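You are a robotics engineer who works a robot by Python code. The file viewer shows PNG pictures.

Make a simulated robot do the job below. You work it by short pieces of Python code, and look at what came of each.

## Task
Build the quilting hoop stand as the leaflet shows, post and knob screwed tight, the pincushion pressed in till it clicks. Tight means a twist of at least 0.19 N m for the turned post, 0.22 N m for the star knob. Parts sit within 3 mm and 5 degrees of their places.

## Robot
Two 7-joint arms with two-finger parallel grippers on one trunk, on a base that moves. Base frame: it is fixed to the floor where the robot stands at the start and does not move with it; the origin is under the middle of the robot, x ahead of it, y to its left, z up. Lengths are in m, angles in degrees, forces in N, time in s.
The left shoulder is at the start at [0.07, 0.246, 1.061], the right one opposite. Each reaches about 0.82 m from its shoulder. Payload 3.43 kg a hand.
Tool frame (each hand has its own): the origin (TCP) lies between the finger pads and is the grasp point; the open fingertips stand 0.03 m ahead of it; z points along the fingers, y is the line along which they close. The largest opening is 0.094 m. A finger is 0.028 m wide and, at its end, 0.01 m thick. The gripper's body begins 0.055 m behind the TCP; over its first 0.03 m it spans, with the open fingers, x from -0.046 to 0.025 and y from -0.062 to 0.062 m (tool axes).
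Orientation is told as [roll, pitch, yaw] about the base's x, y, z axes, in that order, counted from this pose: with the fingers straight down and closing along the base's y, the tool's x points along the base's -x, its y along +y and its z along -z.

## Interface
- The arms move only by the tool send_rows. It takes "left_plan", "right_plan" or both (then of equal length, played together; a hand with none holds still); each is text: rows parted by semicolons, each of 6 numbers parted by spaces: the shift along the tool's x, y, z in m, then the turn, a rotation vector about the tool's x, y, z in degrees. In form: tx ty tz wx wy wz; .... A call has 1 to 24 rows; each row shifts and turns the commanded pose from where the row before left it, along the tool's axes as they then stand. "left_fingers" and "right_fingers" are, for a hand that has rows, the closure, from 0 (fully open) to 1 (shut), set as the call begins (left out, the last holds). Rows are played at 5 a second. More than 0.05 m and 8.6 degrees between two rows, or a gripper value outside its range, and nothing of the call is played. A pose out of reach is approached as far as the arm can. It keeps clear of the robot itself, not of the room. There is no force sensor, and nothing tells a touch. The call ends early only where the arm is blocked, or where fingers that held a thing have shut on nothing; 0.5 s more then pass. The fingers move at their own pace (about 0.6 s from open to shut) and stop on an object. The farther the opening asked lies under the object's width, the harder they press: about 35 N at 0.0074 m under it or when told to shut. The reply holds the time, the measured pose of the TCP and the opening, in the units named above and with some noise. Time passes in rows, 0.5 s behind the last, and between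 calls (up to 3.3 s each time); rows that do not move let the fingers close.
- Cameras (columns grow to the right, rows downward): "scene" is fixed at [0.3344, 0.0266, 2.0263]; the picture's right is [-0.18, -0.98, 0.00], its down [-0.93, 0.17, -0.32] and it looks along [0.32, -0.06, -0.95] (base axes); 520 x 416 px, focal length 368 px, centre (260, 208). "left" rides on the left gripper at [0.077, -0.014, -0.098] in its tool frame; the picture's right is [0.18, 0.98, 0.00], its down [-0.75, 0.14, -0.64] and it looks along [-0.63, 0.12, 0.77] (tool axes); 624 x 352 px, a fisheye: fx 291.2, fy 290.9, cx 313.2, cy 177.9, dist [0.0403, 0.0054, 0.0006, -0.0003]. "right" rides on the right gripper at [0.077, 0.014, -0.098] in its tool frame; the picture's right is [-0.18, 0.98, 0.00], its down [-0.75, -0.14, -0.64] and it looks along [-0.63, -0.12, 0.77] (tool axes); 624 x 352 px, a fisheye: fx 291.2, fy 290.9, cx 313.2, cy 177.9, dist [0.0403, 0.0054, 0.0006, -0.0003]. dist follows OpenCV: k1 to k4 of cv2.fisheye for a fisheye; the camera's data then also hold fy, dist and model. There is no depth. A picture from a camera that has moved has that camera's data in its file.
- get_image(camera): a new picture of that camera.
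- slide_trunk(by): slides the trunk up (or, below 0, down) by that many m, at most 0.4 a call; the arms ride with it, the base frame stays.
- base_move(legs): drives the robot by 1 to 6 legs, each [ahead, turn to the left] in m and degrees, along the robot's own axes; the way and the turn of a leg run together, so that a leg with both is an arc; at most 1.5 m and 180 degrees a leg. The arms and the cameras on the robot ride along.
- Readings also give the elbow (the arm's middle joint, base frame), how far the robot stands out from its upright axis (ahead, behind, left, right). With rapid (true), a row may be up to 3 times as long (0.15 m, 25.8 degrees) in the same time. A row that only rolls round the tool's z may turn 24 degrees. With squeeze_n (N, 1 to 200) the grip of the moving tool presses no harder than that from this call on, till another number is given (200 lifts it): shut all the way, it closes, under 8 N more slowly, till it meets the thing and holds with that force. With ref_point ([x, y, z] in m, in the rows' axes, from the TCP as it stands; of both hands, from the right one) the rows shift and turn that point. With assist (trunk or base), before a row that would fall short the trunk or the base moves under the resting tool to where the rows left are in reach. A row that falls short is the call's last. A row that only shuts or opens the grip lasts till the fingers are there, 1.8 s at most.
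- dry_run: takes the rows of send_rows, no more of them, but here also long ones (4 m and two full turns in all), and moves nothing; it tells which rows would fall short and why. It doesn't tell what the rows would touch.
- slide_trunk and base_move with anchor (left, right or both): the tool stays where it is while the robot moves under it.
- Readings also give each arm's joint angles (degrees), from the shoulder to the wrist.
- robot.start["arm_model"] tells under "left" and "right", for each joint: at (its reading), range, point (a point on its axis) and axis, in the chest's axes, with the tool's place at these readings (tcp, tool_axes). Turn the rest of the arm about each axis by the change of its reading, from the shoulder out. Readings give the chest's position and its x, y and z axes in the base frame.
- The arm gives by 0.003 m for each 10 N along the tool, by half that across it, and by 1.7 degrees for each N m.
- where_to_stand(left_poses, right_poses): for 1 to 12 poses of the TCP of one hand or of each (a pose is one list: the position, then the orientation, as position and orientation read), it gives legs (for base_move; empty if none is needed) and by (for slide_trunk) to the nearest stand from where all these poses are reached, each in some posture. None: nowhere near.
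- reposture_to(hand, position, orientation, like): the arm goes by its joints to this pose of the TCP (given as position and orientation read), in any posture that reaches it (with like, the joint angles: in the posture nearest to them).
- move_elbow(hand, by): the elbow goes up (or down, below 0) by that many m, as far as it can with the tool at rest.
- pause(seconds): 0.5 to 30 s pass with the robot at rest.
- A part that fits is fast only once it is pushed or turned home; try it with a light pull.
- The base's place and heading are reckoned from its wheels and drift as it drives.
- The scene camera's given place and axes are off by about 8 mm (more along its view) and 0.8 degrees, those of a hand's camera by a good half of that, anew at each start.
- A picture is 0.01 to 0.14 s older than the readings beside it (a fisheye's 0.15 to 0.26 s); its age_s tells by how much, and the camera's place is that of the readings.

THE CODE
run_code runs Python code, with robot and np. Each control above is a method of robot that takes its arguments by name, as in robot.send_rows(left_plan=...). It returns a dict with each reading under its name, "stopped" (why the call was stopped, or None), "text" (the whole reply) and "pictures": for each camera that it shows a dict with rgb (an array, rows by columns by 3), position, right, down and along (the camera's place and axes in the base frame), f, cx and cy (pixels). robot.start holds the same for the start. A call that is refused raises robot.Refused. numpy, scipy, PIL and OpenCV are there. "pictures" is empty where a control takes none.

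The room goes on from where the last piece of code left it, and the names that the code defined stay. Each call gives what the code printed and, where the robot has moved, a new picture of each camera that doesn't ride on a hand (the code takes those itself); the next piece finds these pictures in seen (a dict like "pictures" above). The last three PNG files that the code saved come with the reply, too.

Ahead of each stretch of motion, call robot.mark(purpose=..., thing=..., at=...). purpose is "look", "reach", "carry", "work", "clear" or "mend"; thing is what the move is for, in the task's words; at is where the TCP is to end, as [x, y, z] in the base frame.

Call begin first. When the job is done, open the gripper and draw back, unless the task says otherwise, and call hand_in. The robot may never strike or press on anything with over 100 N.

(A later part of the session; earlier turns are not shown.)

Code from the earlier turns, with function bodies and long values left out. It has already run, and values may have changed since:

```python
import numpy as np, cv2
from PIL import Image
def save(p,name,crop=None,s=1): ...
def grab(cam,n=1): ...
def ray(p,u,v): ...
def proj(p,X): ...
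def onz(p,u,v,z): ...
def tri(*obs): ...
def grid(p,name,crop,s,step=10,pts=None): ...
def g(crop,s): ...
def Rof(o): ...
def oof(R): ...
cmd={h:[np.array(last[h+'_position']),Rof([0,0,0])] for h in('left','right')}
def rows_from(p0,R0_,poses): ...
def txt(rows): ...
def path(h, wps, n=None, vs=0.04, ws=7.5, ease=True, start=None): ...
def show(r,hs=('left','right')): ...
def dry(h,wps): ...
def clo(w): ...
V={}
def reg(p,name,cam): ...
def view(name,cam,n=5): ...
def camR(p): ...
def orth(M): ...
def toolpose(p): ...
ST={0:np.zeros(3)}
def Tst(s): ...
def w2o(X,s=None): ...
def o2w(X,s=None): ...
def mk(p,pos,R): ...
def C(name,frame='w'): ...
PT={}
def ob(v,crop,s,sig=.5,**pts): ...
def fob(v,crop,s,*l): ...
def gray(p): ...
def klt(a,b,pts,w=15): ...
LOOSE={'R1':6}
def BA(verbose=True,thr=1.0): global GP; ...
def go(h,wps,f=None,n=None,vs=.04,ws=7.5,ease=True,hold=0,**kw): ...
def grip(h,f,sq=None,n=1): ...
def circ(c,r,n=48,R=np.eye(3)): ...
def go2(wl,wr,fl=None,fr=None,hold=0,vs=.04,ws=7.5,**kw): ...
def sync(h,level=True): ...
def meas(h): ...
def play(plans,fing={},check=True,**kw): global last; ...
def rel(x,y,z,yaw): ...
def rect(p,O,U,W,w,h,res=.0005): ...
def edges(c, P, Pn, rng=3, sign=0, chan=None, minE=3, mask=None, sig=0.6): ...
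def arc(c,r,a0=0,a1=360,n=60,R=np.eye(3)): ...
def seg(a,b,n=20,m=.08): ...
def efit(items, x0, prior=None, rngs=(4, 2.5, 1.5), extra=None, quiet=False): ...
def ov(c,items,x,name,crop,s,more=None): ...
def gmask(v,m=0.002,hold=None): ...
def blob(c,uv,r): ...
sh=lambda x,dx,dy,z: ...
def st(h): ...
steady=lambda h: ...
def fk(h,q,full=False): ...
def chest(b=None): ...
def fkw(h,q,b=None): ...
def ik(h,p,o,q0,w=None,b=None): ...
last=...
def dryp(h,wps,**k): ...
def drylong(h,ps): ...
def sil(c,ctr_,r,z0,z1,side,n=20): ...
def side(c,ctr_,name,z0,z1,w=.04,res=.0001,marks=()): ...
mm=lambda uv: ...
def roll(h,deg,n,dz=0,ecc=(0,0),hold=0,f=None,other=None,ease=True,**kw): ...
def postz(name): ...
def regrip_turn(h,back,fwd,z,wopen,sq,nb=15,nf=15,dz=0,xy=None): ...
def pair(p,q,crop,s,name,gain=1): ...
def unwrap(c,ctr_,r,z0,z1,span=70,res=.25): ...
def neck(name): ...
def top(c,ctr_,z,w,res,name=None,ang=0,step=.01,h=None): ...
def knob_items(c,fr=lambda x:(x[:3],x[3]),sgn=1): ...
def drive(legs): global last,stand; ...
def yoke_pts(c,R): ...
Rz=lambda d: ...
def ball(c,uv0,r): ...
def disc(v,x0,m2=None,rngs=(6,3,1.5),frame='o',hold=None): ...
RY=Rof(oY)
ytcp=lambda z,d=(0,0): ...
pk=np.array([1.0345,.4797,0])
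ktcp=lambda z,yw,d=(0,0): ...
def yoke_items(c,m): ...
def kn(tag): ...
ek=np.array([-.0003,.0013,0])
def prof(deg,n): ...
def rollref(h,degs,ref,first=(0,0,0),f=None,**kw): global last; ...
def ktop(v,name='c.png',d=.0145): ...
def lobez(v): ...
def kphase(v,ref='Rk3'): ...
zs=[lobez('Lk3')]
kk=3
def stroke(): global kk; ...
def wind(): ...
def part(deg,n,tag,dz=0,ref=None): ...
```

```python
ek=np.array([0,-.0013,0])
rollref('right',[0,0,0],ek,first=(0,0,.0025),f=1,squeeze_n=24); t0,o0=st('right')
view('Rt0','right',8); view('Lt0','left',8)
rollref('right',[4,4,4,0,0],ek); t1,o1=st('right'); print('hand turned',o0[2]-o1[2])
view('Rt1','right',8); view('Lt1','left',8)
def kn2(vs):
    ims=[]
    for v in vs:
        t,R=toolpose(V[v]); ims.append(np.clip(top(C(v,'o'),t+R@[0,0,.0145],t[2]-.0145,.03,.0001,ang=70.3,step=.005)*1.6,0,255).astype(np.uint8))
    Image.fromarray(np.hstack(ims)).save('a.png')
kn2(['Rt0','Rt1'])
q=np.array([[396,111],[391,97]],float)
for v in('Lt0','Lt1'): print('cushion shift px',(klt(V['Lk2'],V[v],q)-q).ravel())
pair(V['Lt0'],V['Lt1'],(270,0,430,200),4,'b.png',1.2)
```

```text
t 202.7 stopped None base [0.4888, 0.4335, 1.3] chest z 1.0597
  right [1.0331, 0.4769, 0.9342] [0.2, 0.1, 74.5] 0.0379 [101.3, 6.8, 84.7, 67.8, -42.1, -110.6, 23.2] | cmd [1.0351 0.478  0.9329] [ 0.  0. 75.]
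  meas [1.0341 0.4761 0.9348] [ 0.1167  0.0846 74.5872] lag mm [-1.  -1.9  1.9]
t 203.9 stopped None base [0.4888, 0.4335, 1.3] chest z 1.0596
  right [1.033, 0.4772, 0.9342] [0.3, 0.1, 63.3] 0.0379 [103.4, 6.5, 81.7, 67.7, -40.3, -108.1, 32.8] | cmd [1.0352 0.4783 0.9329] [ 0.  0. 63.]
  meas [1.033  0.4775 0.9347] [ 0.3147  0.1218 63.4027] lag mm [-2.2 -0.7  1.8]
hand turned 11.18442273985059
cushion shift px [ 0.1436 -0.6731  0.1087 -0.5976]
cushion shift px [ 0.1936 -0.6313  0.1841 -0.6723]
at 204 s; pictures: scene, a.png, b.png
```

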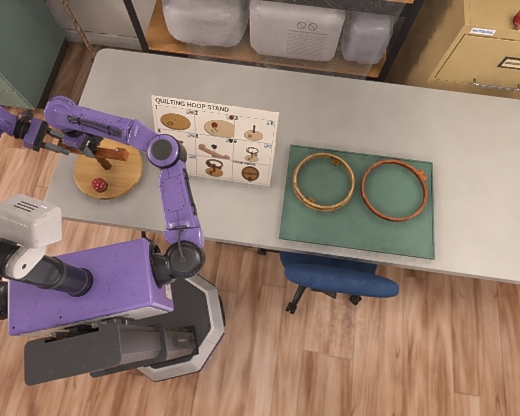

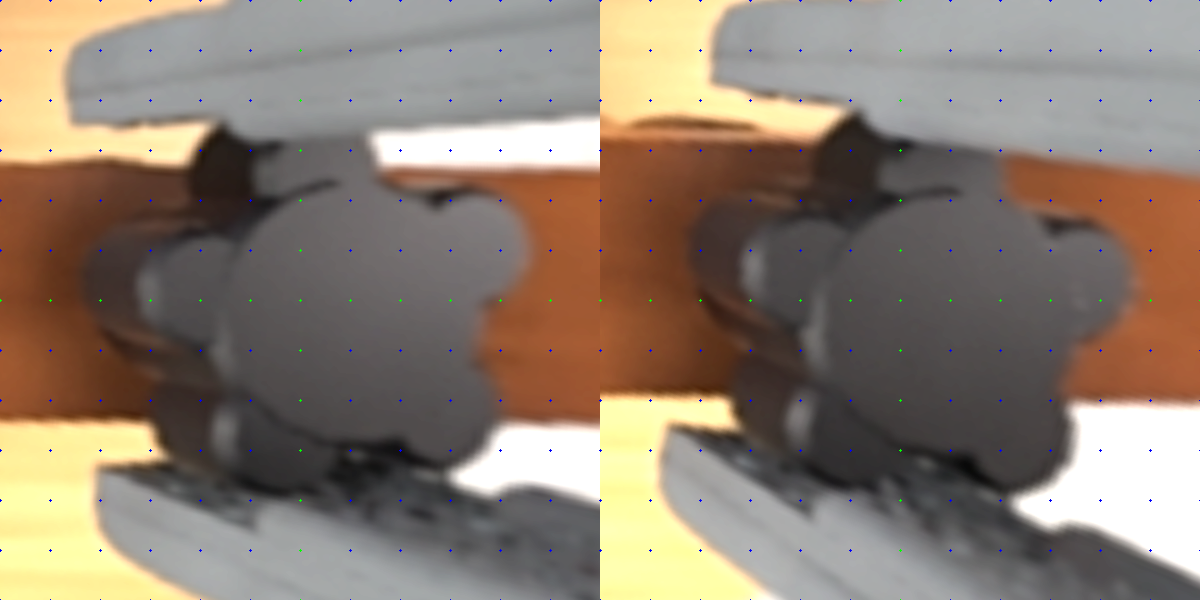

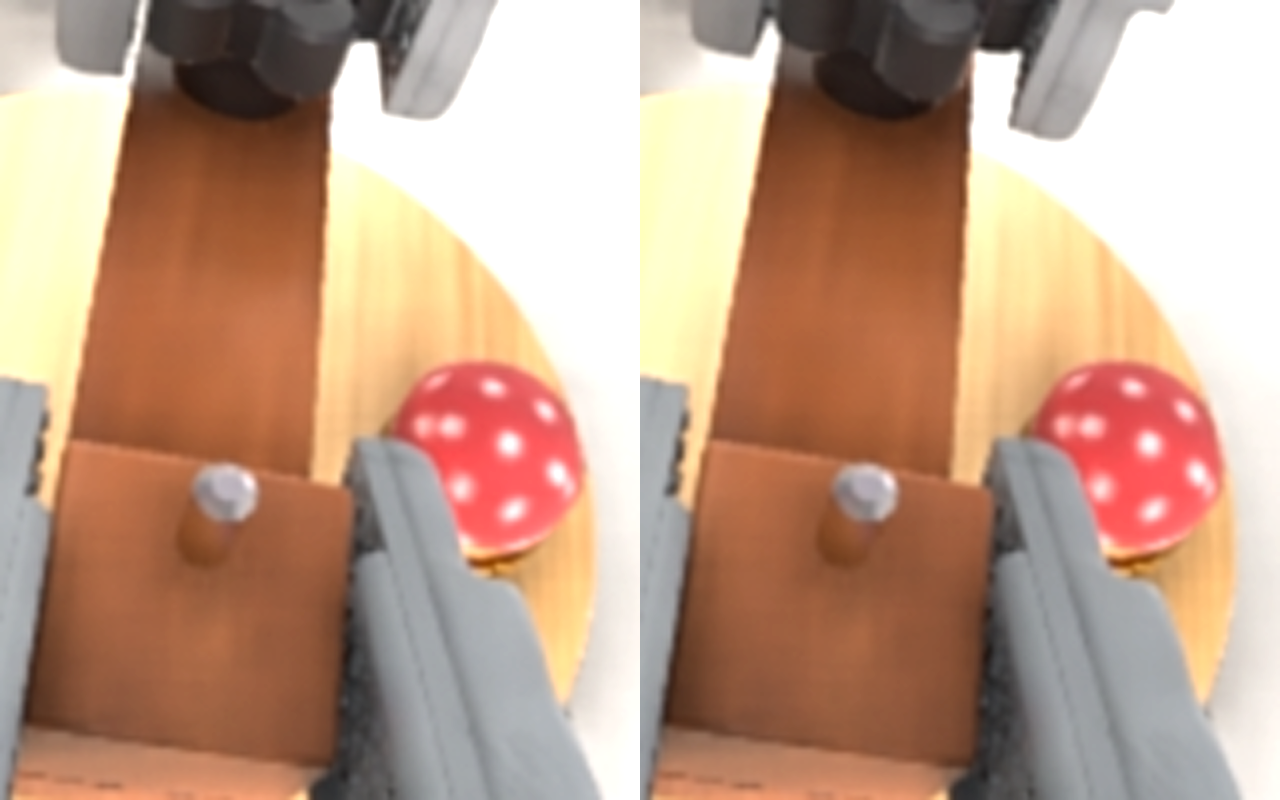

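```python
def tighten(degs,i):
    rollref('right',degs+[0,0],ek); t1,o1=st('right'); print('yaw lag',round(o1[2]-oof(cmd['right'][1])[2],2))
    view('Rt%d'%i,'right',8); view('Lt%d'%i,'left',8)
    kn2(['Rt%d'%(i-1),'Rt%d'%i]); print('cushion shift px',(klt(V['Lk2'],V['Lt%d'%i],q)-q).ravel(),'slip',kphase('Rt%d'%i,'Rt0'))
    pair(V['Lt%d'%(i-1)],V['Lt%d'%i],(270,0,430,200),4,'b.png',1.2)
tighten([4,4],2)
```

```text
t 204.7 stopped None base [0.4888, 0.4335, 1.3] chest z 1.0602
  right [1.0355, 0.4772, 0.9338] [0.2, 0.2, 55.4] 0.0379 [103.7, 6.3, 81.1, 67.5, -40.0, -107.7, 40.5] | cmd [1.0353 0.4784 0.9329] [ 0.  0. 55.]
  meas [1.0332 0.4776 0.9344] [ 0.2766  0.1798 55.3425] lag mm [-2.  -0.8  1.5]
yaw lag 0.34
cushion shift px [ 0.178  -0.5781  0.245  -0.5672] slip (-29, np.float32(0.067))
at 205 s; pictures: scene, a.png, b.png
```

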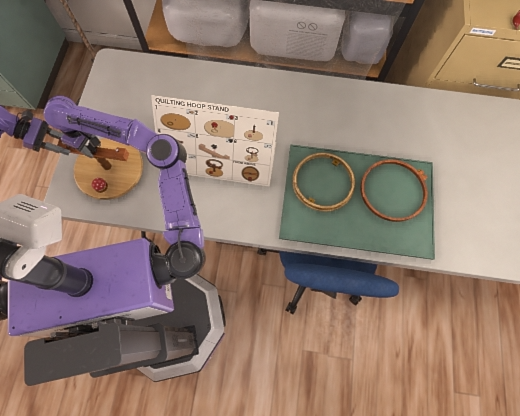

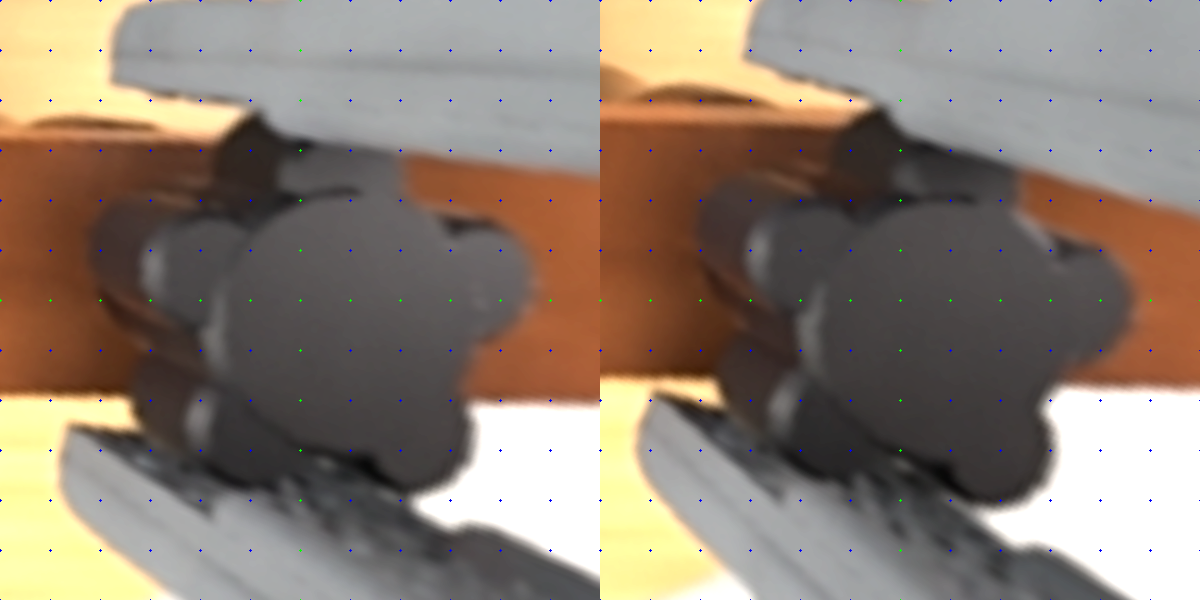

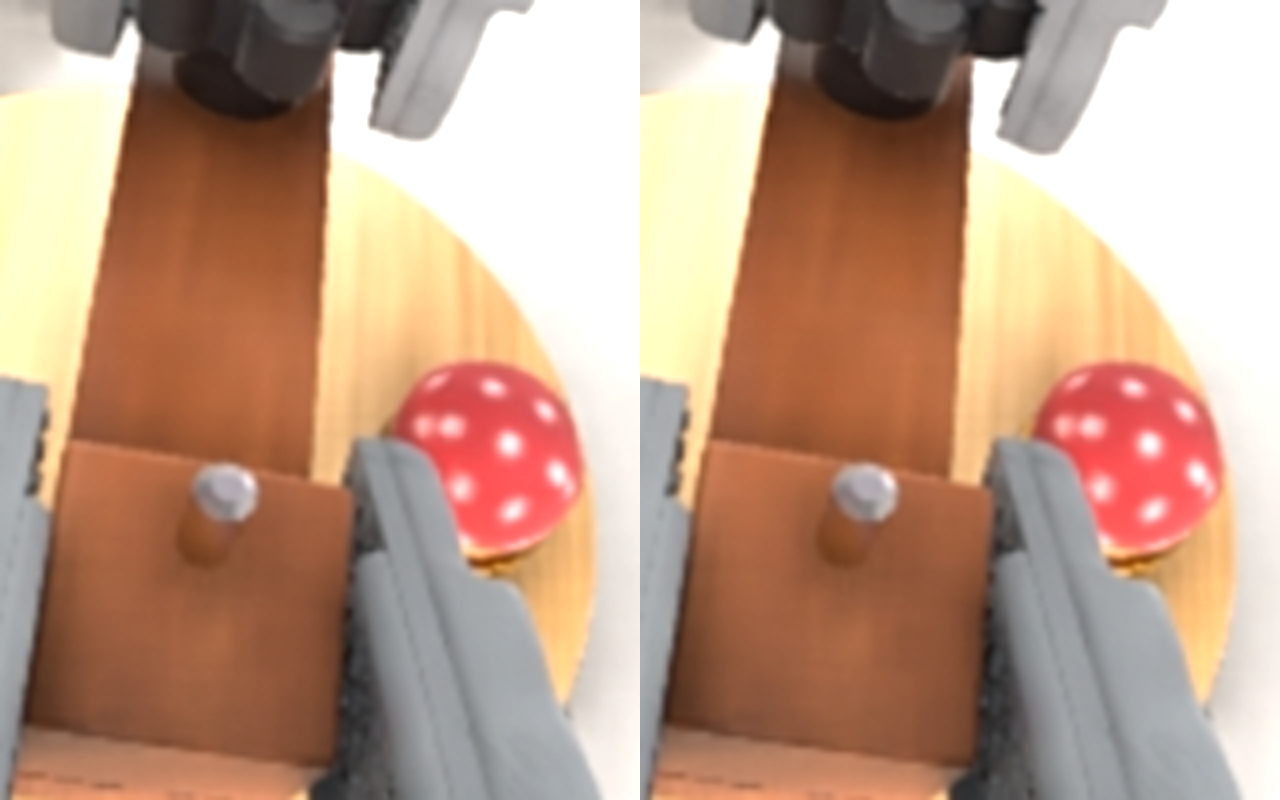

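```python
tighten([4,4],3)
pair(V['Rt0'],V['Rt3'],(260,105,370,210),6,'c.png',1.5)
```

```text
t 205.7 stopped None base [0.4888, 0.4335, 1.3] chest z 1.0601
  right [1.0355, 0.4775, 0.9338] [0.1, 0.3, 47.3] 0.0379 [105.2, 6.1, 78.9, 67.6, -38.7, -106.0, 47.4] | cmd [1.0354 0.4786 0.9329] [ 0.  0. 47.]
  meas [1.0335 0.4782 0.9339] [ 0.1147  0.2368 47.3735] lag mm [-1.9 -0.4  1. ]
yaw lag 0.37
cushion shift px [ 0.1485 -0.4718  0.1621 -0.3934] slip (-27, np.float32(0.068))
at 206 s; pictures: scene, a.png, b.png, c.png
```

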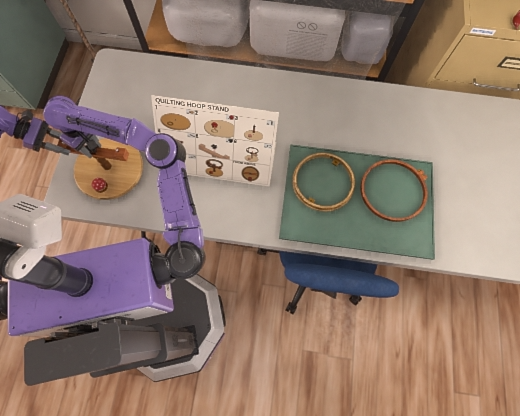

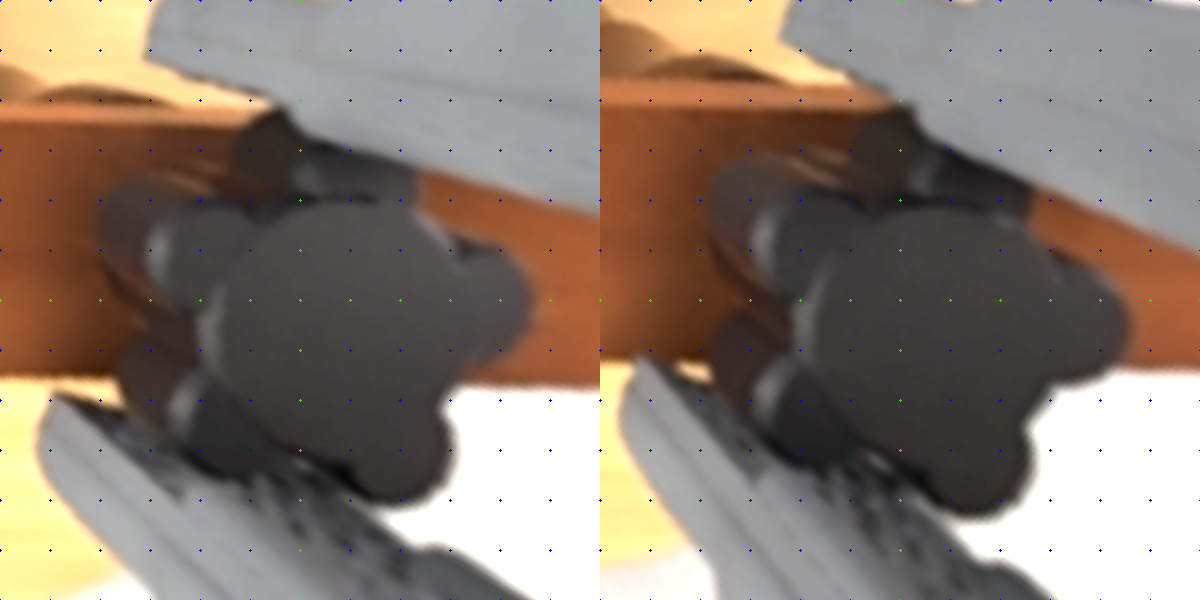

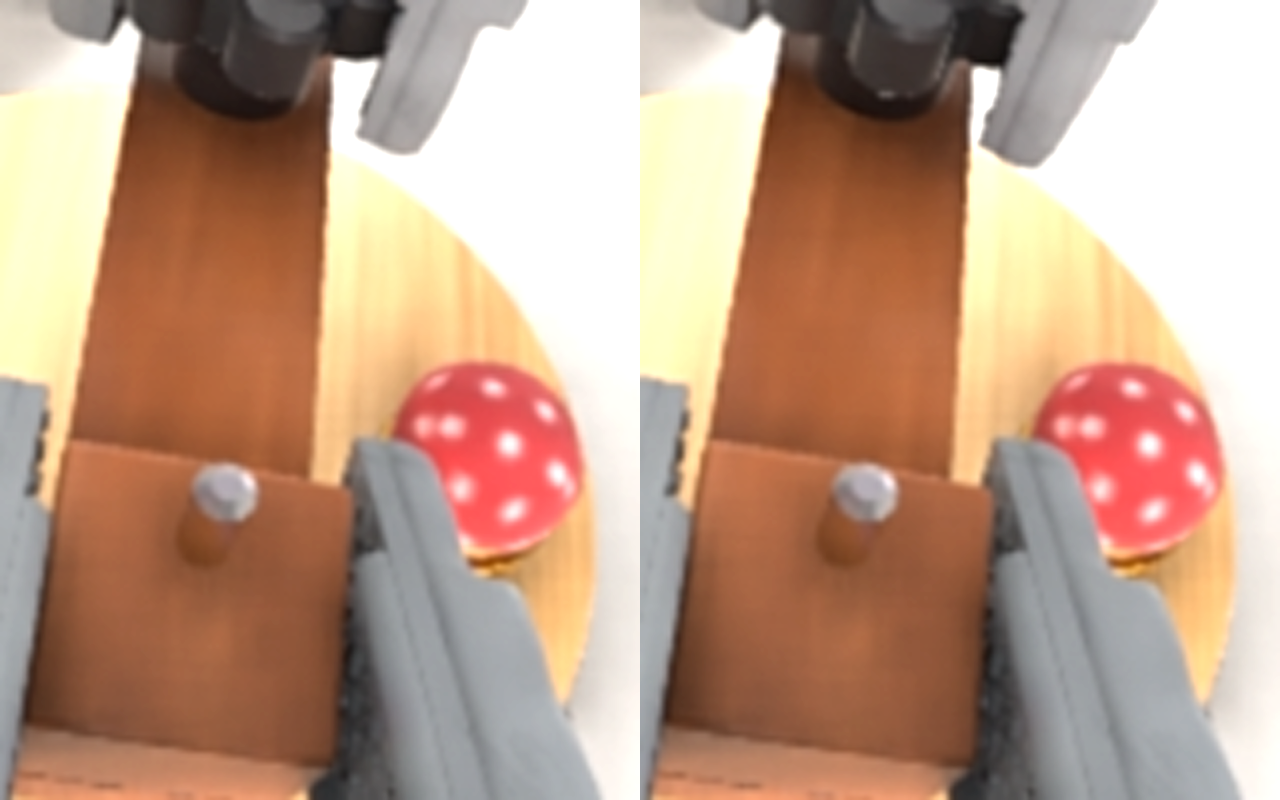

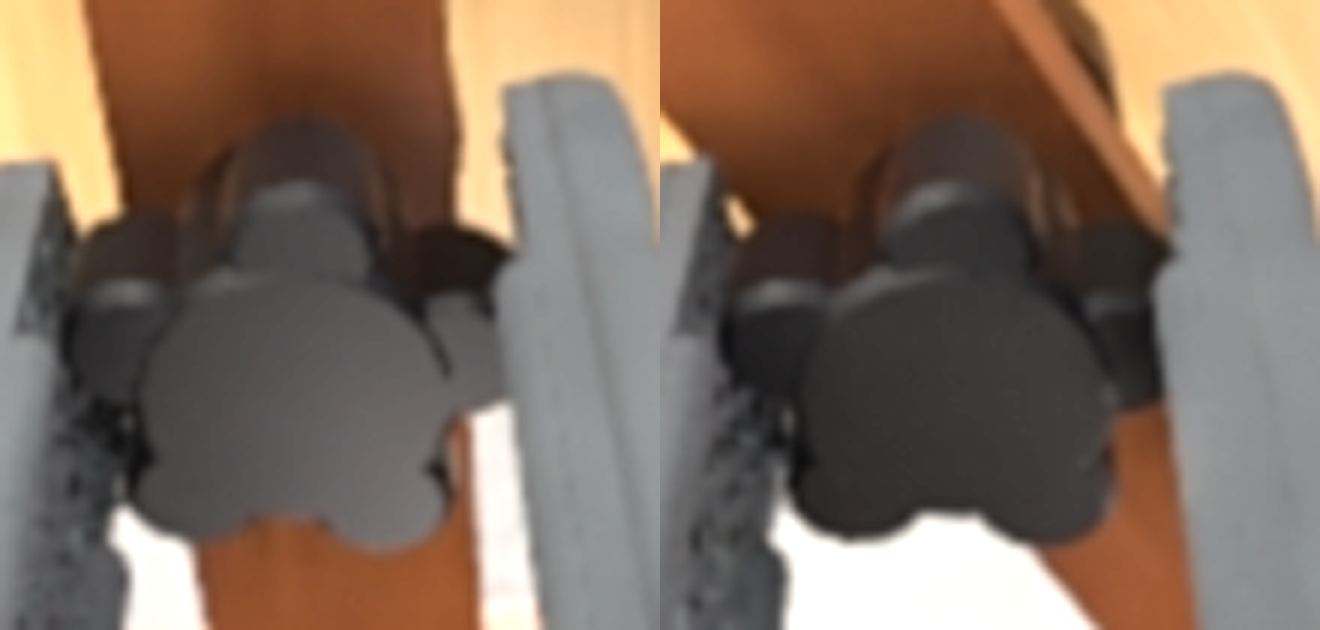

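```python
ti=3
for _ in range(3):
    ti+=1; tighten([5,5],ti)
    cs=np.abs((klt(V['Lt0'],V['Lt%d'%ti],q)-q)).max()
    if cs>.7 or last['right_opening']>.0382 or meas('right')[1][2]-oof(cmd['right'][1])[2]>.7: break
pair(V['Rt0'],V['Rt%d'%ti],(260,105,370,210),6,'c.png',1.5)
```

```text
t 206.6 stopped None base [0.4888, 0.4335, 1.3] chest z 1.0609
  right [1.0338, 0.4785, 0.9348] [0.1, 0.2, 37.6] 0.038 [105.9, 5.9, 77.8, 67.8, -38.2, -105.0, 56.5] | cmd [1.0356 0.4787 0.9329] [ 0.  0. 37.]
  meas [1.0334 0.4781 0.9347] [ 0.0249  0.076  37.5752] lag mm [-2.1 -0.6  1.8]
yaw lag 0.58
cushion shift px [ 0.0961 -0.4124  0.1193 -0.3481] slip (-28, np.float32(0.067))
t 207.6 stopped None base [0.4888, 0.4335, 1.3] chest z 1.0609
  right [1.034, 0.4783, 0.9347] [0.1, 0.0, 27.2] 0.0383 [107.7, 5.6, 75.1, 67.8, -36.6, -102.5, 65.1] | cmd [1.0358 0.4788 0.9329] [ 0.  0. 27.]
  meas [1.0339 0.4782 0.9341] [ 0.1406  0.019  27.3126] lag mm [-1.9 -0.6  1.2]
yaw lag 0.31
cushion shift px [ 0.1235 -0.3398  0.0691 -0.244 ] slip (-36, np.float32(0.126))
at 208 s; pictures: scene, a.png, b.png, c.png
```

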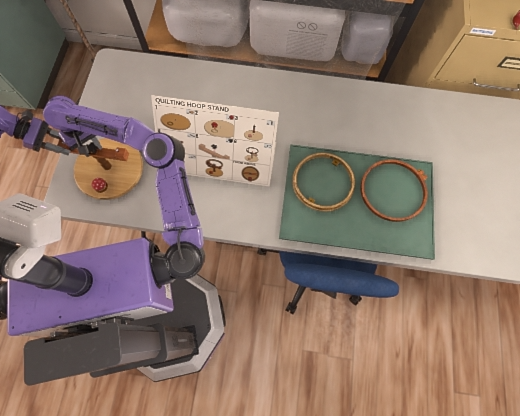

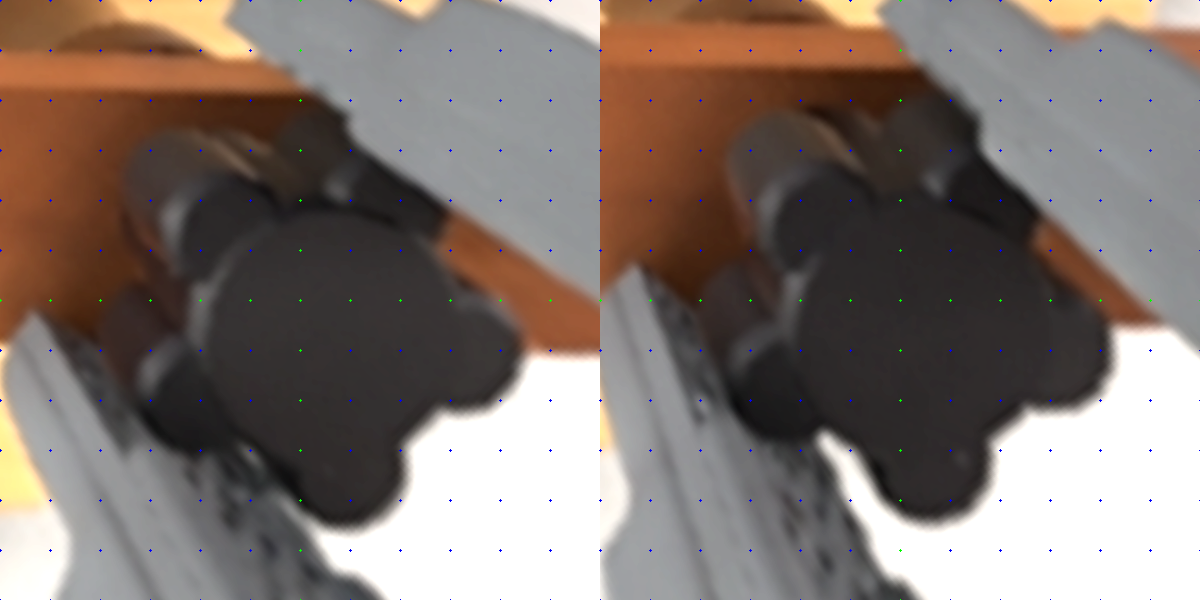

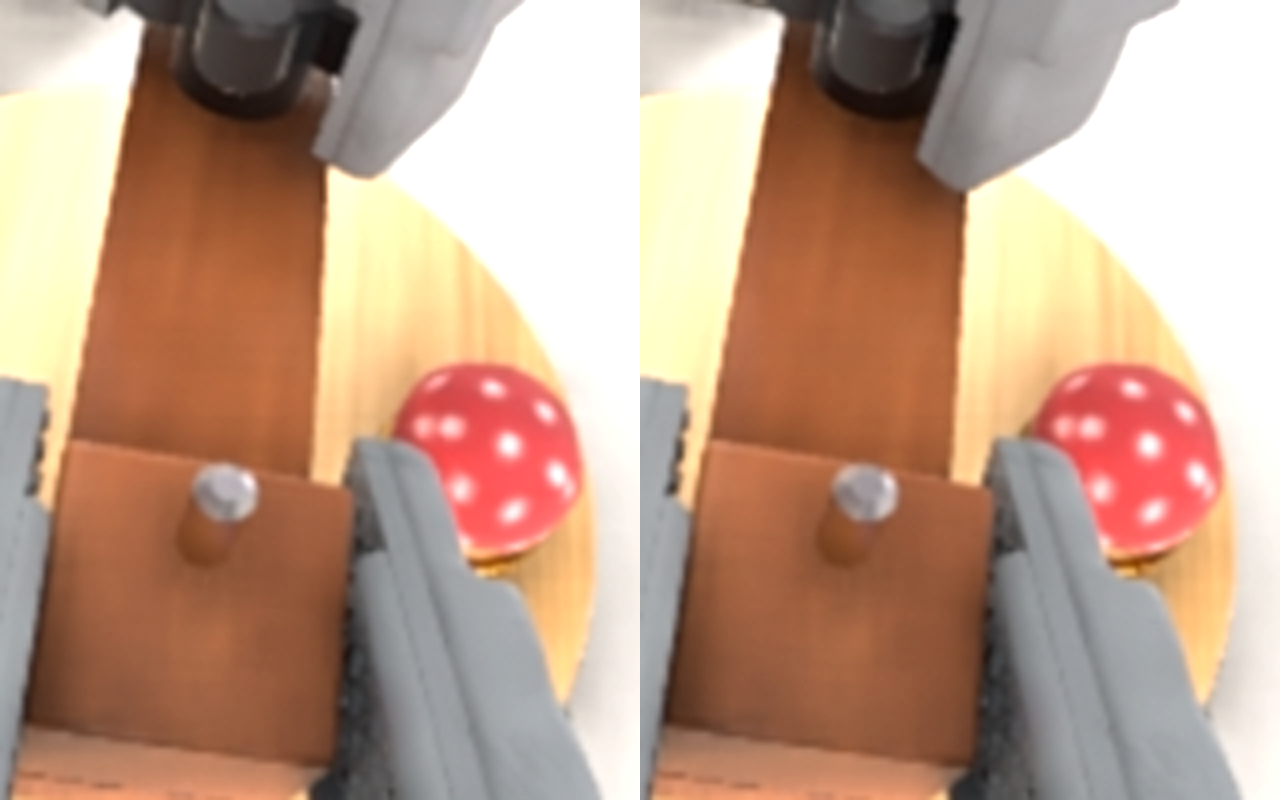

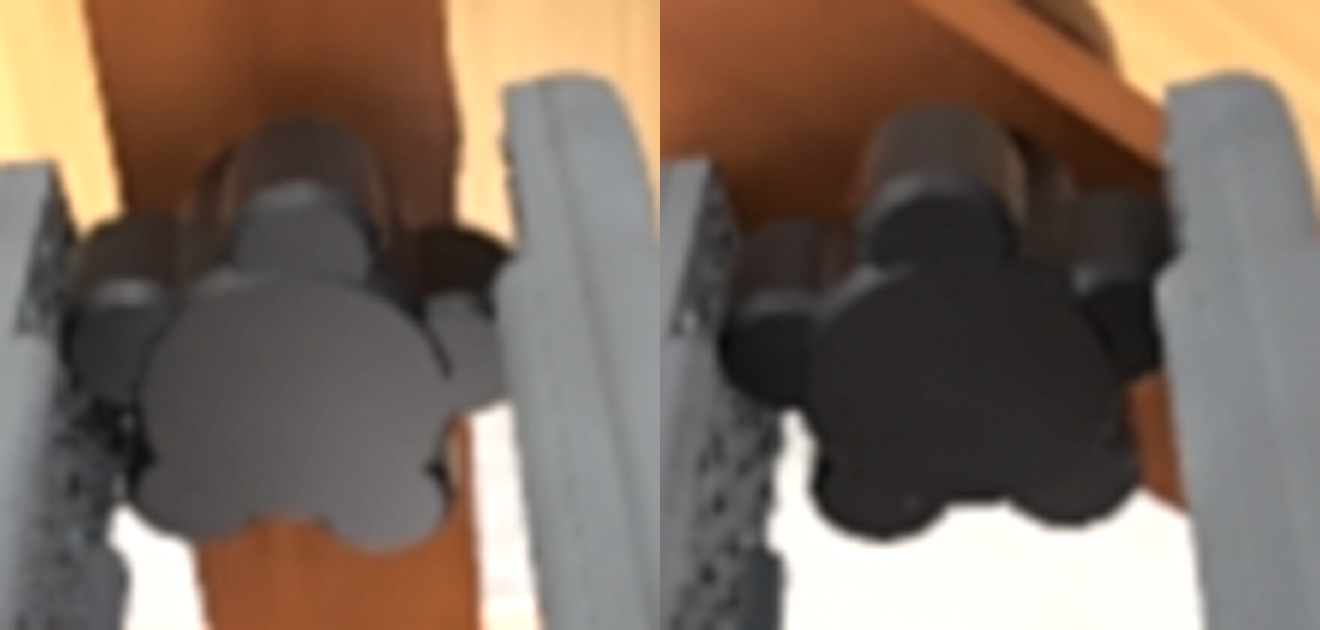

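```python
ci=(PT['lugN']+PT['lugF'])/2; print(ci,np.linalg.norm(PT['lugN']-PT['lugF']),np.degrees(np.arctan2(*(PT['lugF']-PT['lugN'])[1::-1])))
vsI=['L2','L3','R1','R2b','R20','L28','R6','R24']
Image.fromarray(np.vstack([np.hstack([top(C(v),ci,z,.135,.0006,step=.02) for v in vs]) for z,vs in((.782,vsI[:3]),(.782,['L28','R6','R24']))])).save('a.png')
co=onz(C('S0'),394,190,.773); print(co)
Image.fromarray(np.vstack([np.hstack([top(C(v),co,z,.14,.0006,step=.02) for v in vs]) for z,vs in((.773,['L0','L2','L3']),(.773,['R2b','R20','S0']))])).save('b.png')
grid(V['L29'],'c.png',(0,0,260,130),5,20)
```

```text
[ 0.8291 -0.3283  0.764 ] 0.18669650750062167 -43.56322970083342
[ 0.7421 -0.5731  0.773 ]
at 208 s; pictures: a.png, b.png, c.png
```

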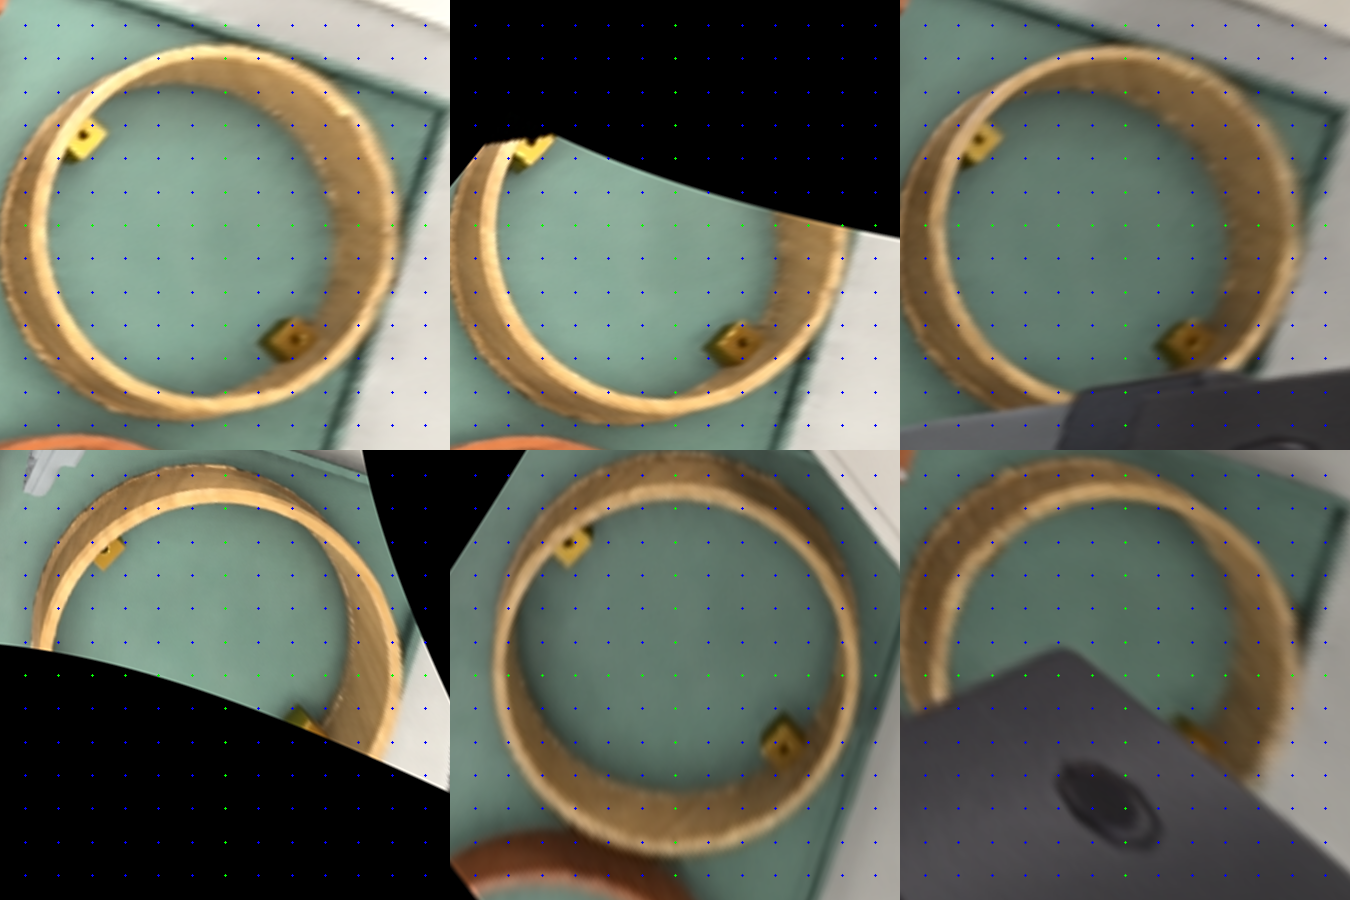

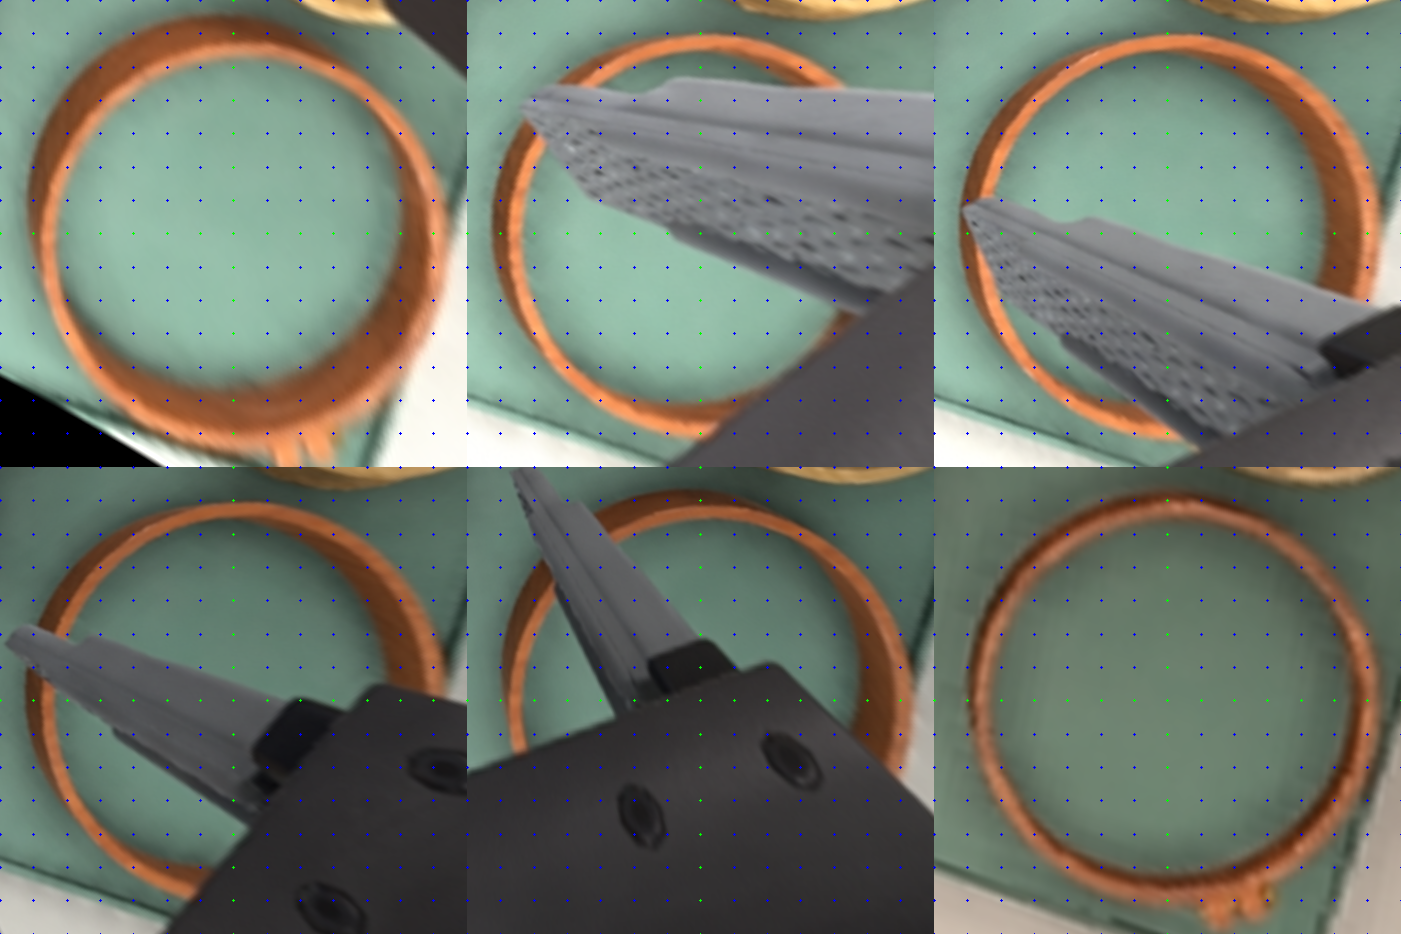

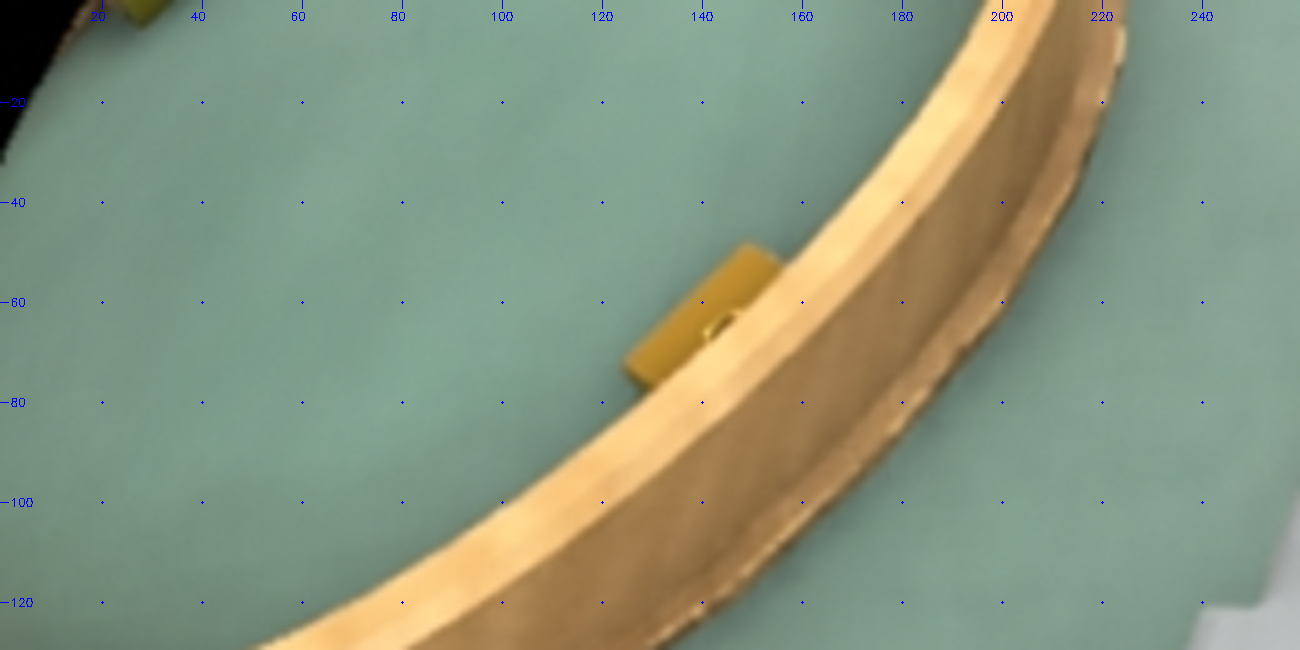

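```python
RG=(1,-1,0)
def facing(c,ctr_,r,lim=0.15):
    # angle range of the wall of radius r whose outside faces the camera
    d=c['position'][:2]-np.array(ctr_[:2]); L=np.linalg.norm(d); a0=np.degrees(np.arctan2(d[1],d[0])); h=np.degrees(np.arccos(min(1,r/L))); return a0,h
def ring_items(v,c0,frame='w',ledge=False,m=None):
    c=C(v,frame); m=m or gmask(v); a0,h=facing(c,c0,.11); o=dict(mask=m,chan=RG,minE=6); g_=12
    # x: cx,cy,ztop,zbot,rin,rout,(rledge)
    it=[(c,lambda x:arc([x[0],x[1],x[2]],x[4],a0-h+g_,a0+h-g_),o),(c,lambda x:arc([x[0],x[1],x[3]],x[4],a0+h+g_,a0+360-h-g_),o),
        (c,lambda x:arc([x[0],x[1],x[3]],x[6] if ledge else x[5],a0-h+g_,a0+h-g_),o),(c,lambda x:arc([x[0],x[1],x[2]],x[5],a0+h+g_+10,a0+360-h-g_-10),o)]
    if not ledge: it.append((c,lambda x:arc([x[0],x[1],x[2]],x[5],a0-h+g_+10,a0+h-g_-10),dict(mask=m,chan=(1,0,0),minE=6)))
    else: it.append((c,lambda x:arc([x[0],x[1],x[2]-x[8]],x[7],a0-h+g_+10,a0+h-g_-10),dict(mask=m,chan=(1,0,0),minE=6)))
    return it
it=sum([ring_items(v,ci,ledge=True) for v in['L2','L3','L4','R1','R2b','R20','R6']],[])
xi=efit(it,[ci[0],ci[1],.787,.754,.102,.109,.114,.11,.002],[1,1,1,1,1,1,1,.002,.001],rngs=(3,2,1.5,1.2))
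ov(it[20][0],it,xi,'a.png',(490,10,624,210),5)
it=sum([ring_items(v,co) for v in['L0','L2','L3','L4','R1','R2b','R20']],[])
xo=efit(it,[.746,-.574,.773,.754,.111,.119],rngs=(3,2,1.5,1.2))
ov(it[10][0],it,xo,'b.png',(340,70,560,250),5)
top(C('S0'),xo[:2]+.12*np.array([.3,-.95]),.773,.04,.0002,'c.png')
```

```text
fit [ 0.8284 -0.329   0.7781  0.7561  0.1032  0.1113  0.1155  0.1033  0.0002] rms [(60, 0.44), (54, 0.26), (60, 0.18), (59, 0.46), (57, 0.16), (54, 0.26), (18, 0.23), (50, 0.2), (20, 0.41), (59, 0.16), (42, 0.36), (26, 0.41), (38, 0.33), (30, 0.17), (51, 0.31), (38, 0.15), (40, 0.31), (43, 0.18), (42, 0.43), (48, 0.22), (54, 0.11), (23, 0.22), (60, 0.2), (24, 0.29), (60, 0.14), (37, 0.53), (21, 0.25), (34, 0.44), (22, 0.41), (38, 0.45), (54, 0.38), (53, 0.37), (60, 0.28), (50, 0.37), (58, 0.32)]
fit [ 0.7452 -0.5745  0.7764  0.758   0.1124  0.1202] rms [(56, 0.44), (51, 0.58), (59, 0.35), (43, 0.81), (59, 0.33), (33, 0.27), (4, 0.3), (44, 0.28), 0, (40, 0.24), (37, 0.28), (33, 0.32), (54, 0.26), (26, 0.15), (44, 0.25), (23, 0.74), (1, 0.8), (33, 0.6), (1, 1.21), (27, 0.46), (38, 0.26), (6, 0.19), (27, 0.31), 0, (38, 0.21), (45, 0.22), (21, 0.48), (50, 0.24), (17, 0.22), (44, 0.23), (39, 0.45), (13, 0.27), (45, 0.53), (12, 0.21), (42, 0.51)]
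at 208 s; pictures: a.png, b.png, c.png
```

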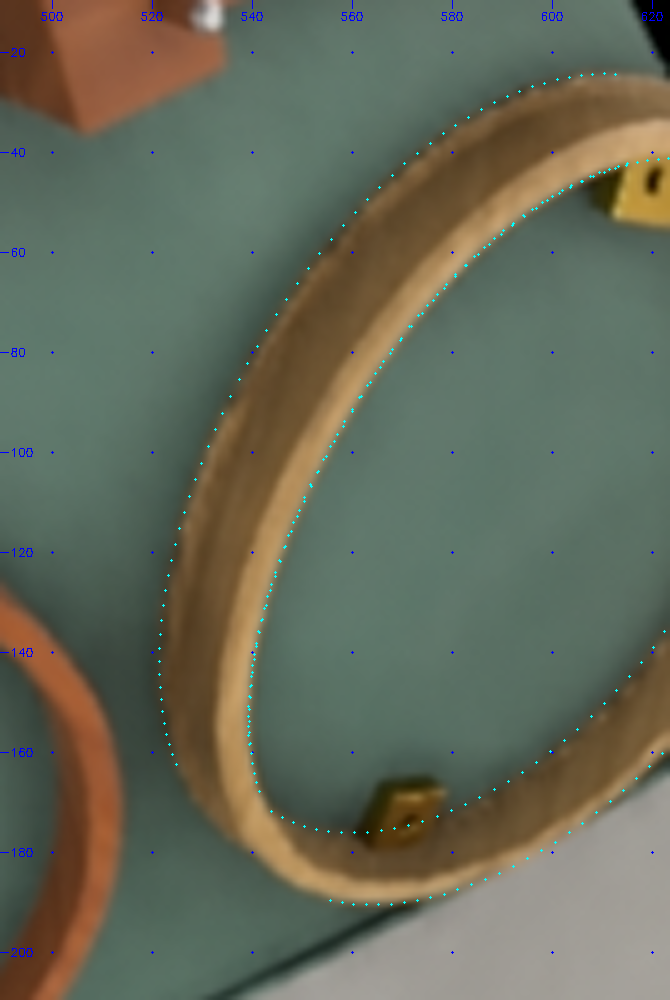

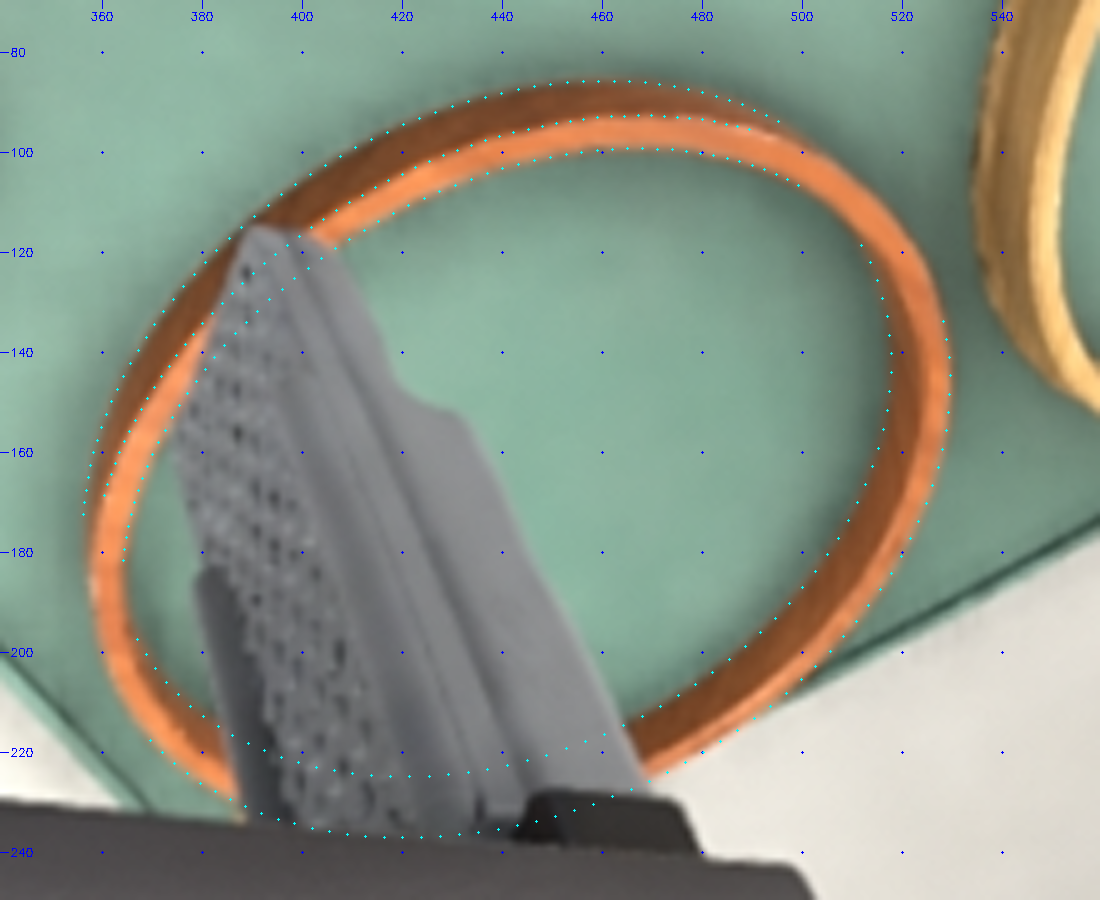

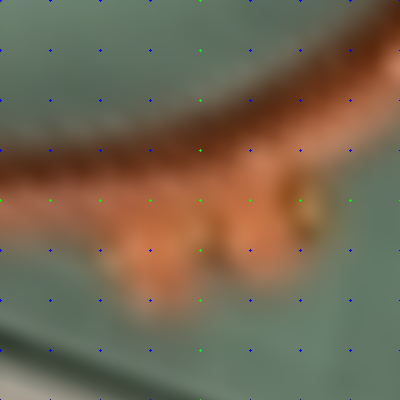

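```python
ob('R28',(0,0),2,.7,lugF=(131,315),leafBL=(893,185),leafBR=(303,161),leafTR=(207,609))
LOOSE['R28']=3; ST[5]=ST[3].copy(); BA(False)
CI=w2o(np.array([xi[0],xi[1],0])); psi=98.; pol=lambda d:np.array([np.cos(np.radians(d)),np.sin(np.radians(d)),0])
GI=CI+.1068*pol(psi); print(CI,GI)
robot.mark(purpose='clear',thing='star knob',at=[1.035,.478,1.0])
p=cmd['right'][0]; pl0=cmd['left'][0]
pr=[tuple(cmd['right'])]*3+path('right',[((p[0],p[1],.995),None)],n=4,ease=False)
pl=[tuple(cmd['left'])]*3+path('left',[(pl0-.05*RY[:,2]+[0,0,.025],None)],n=4,ease=False)
play({'left':pl,'right':pr},{'right':clo(.054),'left':clo(.06)})
robot.mark(purpose='reach',thing='inner hoop',at=[GI[0],GI[1],.795])
go2([((1.03,.64,1.01),(0,57,88)),((.95,.65,1.02),(0,57,110))],[((.90,.22,1.01),(0,0,20)),((.83,-.08,.97),(0,0,12)),(GI+[0,0,.86],(0,0,psi-90))],fl=0,fr=clo(.036),hold=2,vs=.045)
st('right'); print(last['right_elbow'])
R40=view('R40','right'); L40=view('L40','left')
def hoopI(c,R):
    return np.vstack([circ([0,0,.023],.1035,120),circ([0,0,.023],.1105,120),circ([0,0,0],.1035,120),circ([.0935,0,.009],.003,10),circ([-.0935,0,.009],.003,10)])@R.T+c
grid(R40,'a.png',(0,0,624,352),2,40,proj(C('R40','o'),hoopI(CI+[0,0,.755],Rz(-43.6)))); grid(L40,'b.png',(0,0,624,352),2,40)
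```

```text
left mm [-0.5888  2.3656  6.7224] deg [-0.3747 -0.4325  0.2512] sd [0.2 0.5 0.6] [0.13 0.1  0.08]
right mm [ 1.6598 -4.7307 -6.0638] deg [ 0.1694  0.2398 -0.1576] sd [0.2 0.5 0.7] [0.1  0.09 0.08]
scene mm [6.8929 3.4584 4.5292] deg [0.6832 0.7231 0.3981] sd [5.2 6.  2.5] [0.25 0.21 0.14]
GP [ 0.0133  0.0299  0.0241  0.0382 -0.0623  0.0241  0.021  -0.0623] ST {0: array([0., 0., 0.]), 1: array([-0.0017,  0.0059,  0.0226]), 2: array([ 0.  ,  0.  , -0.02]), 3: array([-0.0024, -0.0259,  0.0015]), 4: array([ 0.0052, -0.0382,  0.0243]), 5: array([-0.0017, -0.0316,  0.0082])}
[ 0.8277 -0.3042  0.    ] [ 0.8128 -0.1985  0.    ]
["left joints allow a turn about the tool's z of: [40.0, -320.0]", "right joints allow a turn about the tool's z of: [130.0, -270.0]"]
t 209.9 stopped None base [0.4888, 0.4335, 1.3] chest z 1.0596
  left [1.0858, 0.6148, 0.967] [0.2, 57.0, 70.5] 0.0596 [96.0, 33.0, 79.0, 50.6, 118.8, 112.4, -131.2] | cmd [1.0853 0.6143 0.9675] [-0.  57.2 70.3]
  right [1.0361, 0.4778, 0.9949] [0.0, 0.1, 26.9] 0.0542 [112.5, 4.2, 77.5, 63.3, -29.2, -110.9, 67.3] | cmd [1.0358 0.4788 0.995 ] [ 0.  0. 27.]
["left joints allow a turn about the tool's z of: [110.0, -230.0]", "right joints allow a turn about the tool's z of: [160.0, -210.0]"]
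t 214.5 stopped None base [0.4888, 0.4335, 1.3] chest z 1.0597
  left [0.9483, 0.6508, 1.0195] [-0.2, 56.7, 109.6] 0.0938 [106.8, 82.8, 83.5, 119.9, 116.9, 61.1, -61.2] | cmd [0.95 0.65 1.02] [ -0.  57. 110.]
  right [0.811, -0.1995, 0.8618] [-0.2, -0.2, 7.8] 0.0363 [136.6, 117.0, 61.1, 95.8, -59.2, -133.3, 24.3] | cmd [ 0.8128 -0.1985  0.86  ] [0. 0. 8.]
  meas [ 0.8114 -0.2004  0.8619] [-0.1077 -0.1824  7.9476] lag mm [-1.4 -1.9  1.9]
[0.5057, -0.076, 0.971]
at 214 s; pictures: scene, a.png, b.png
```

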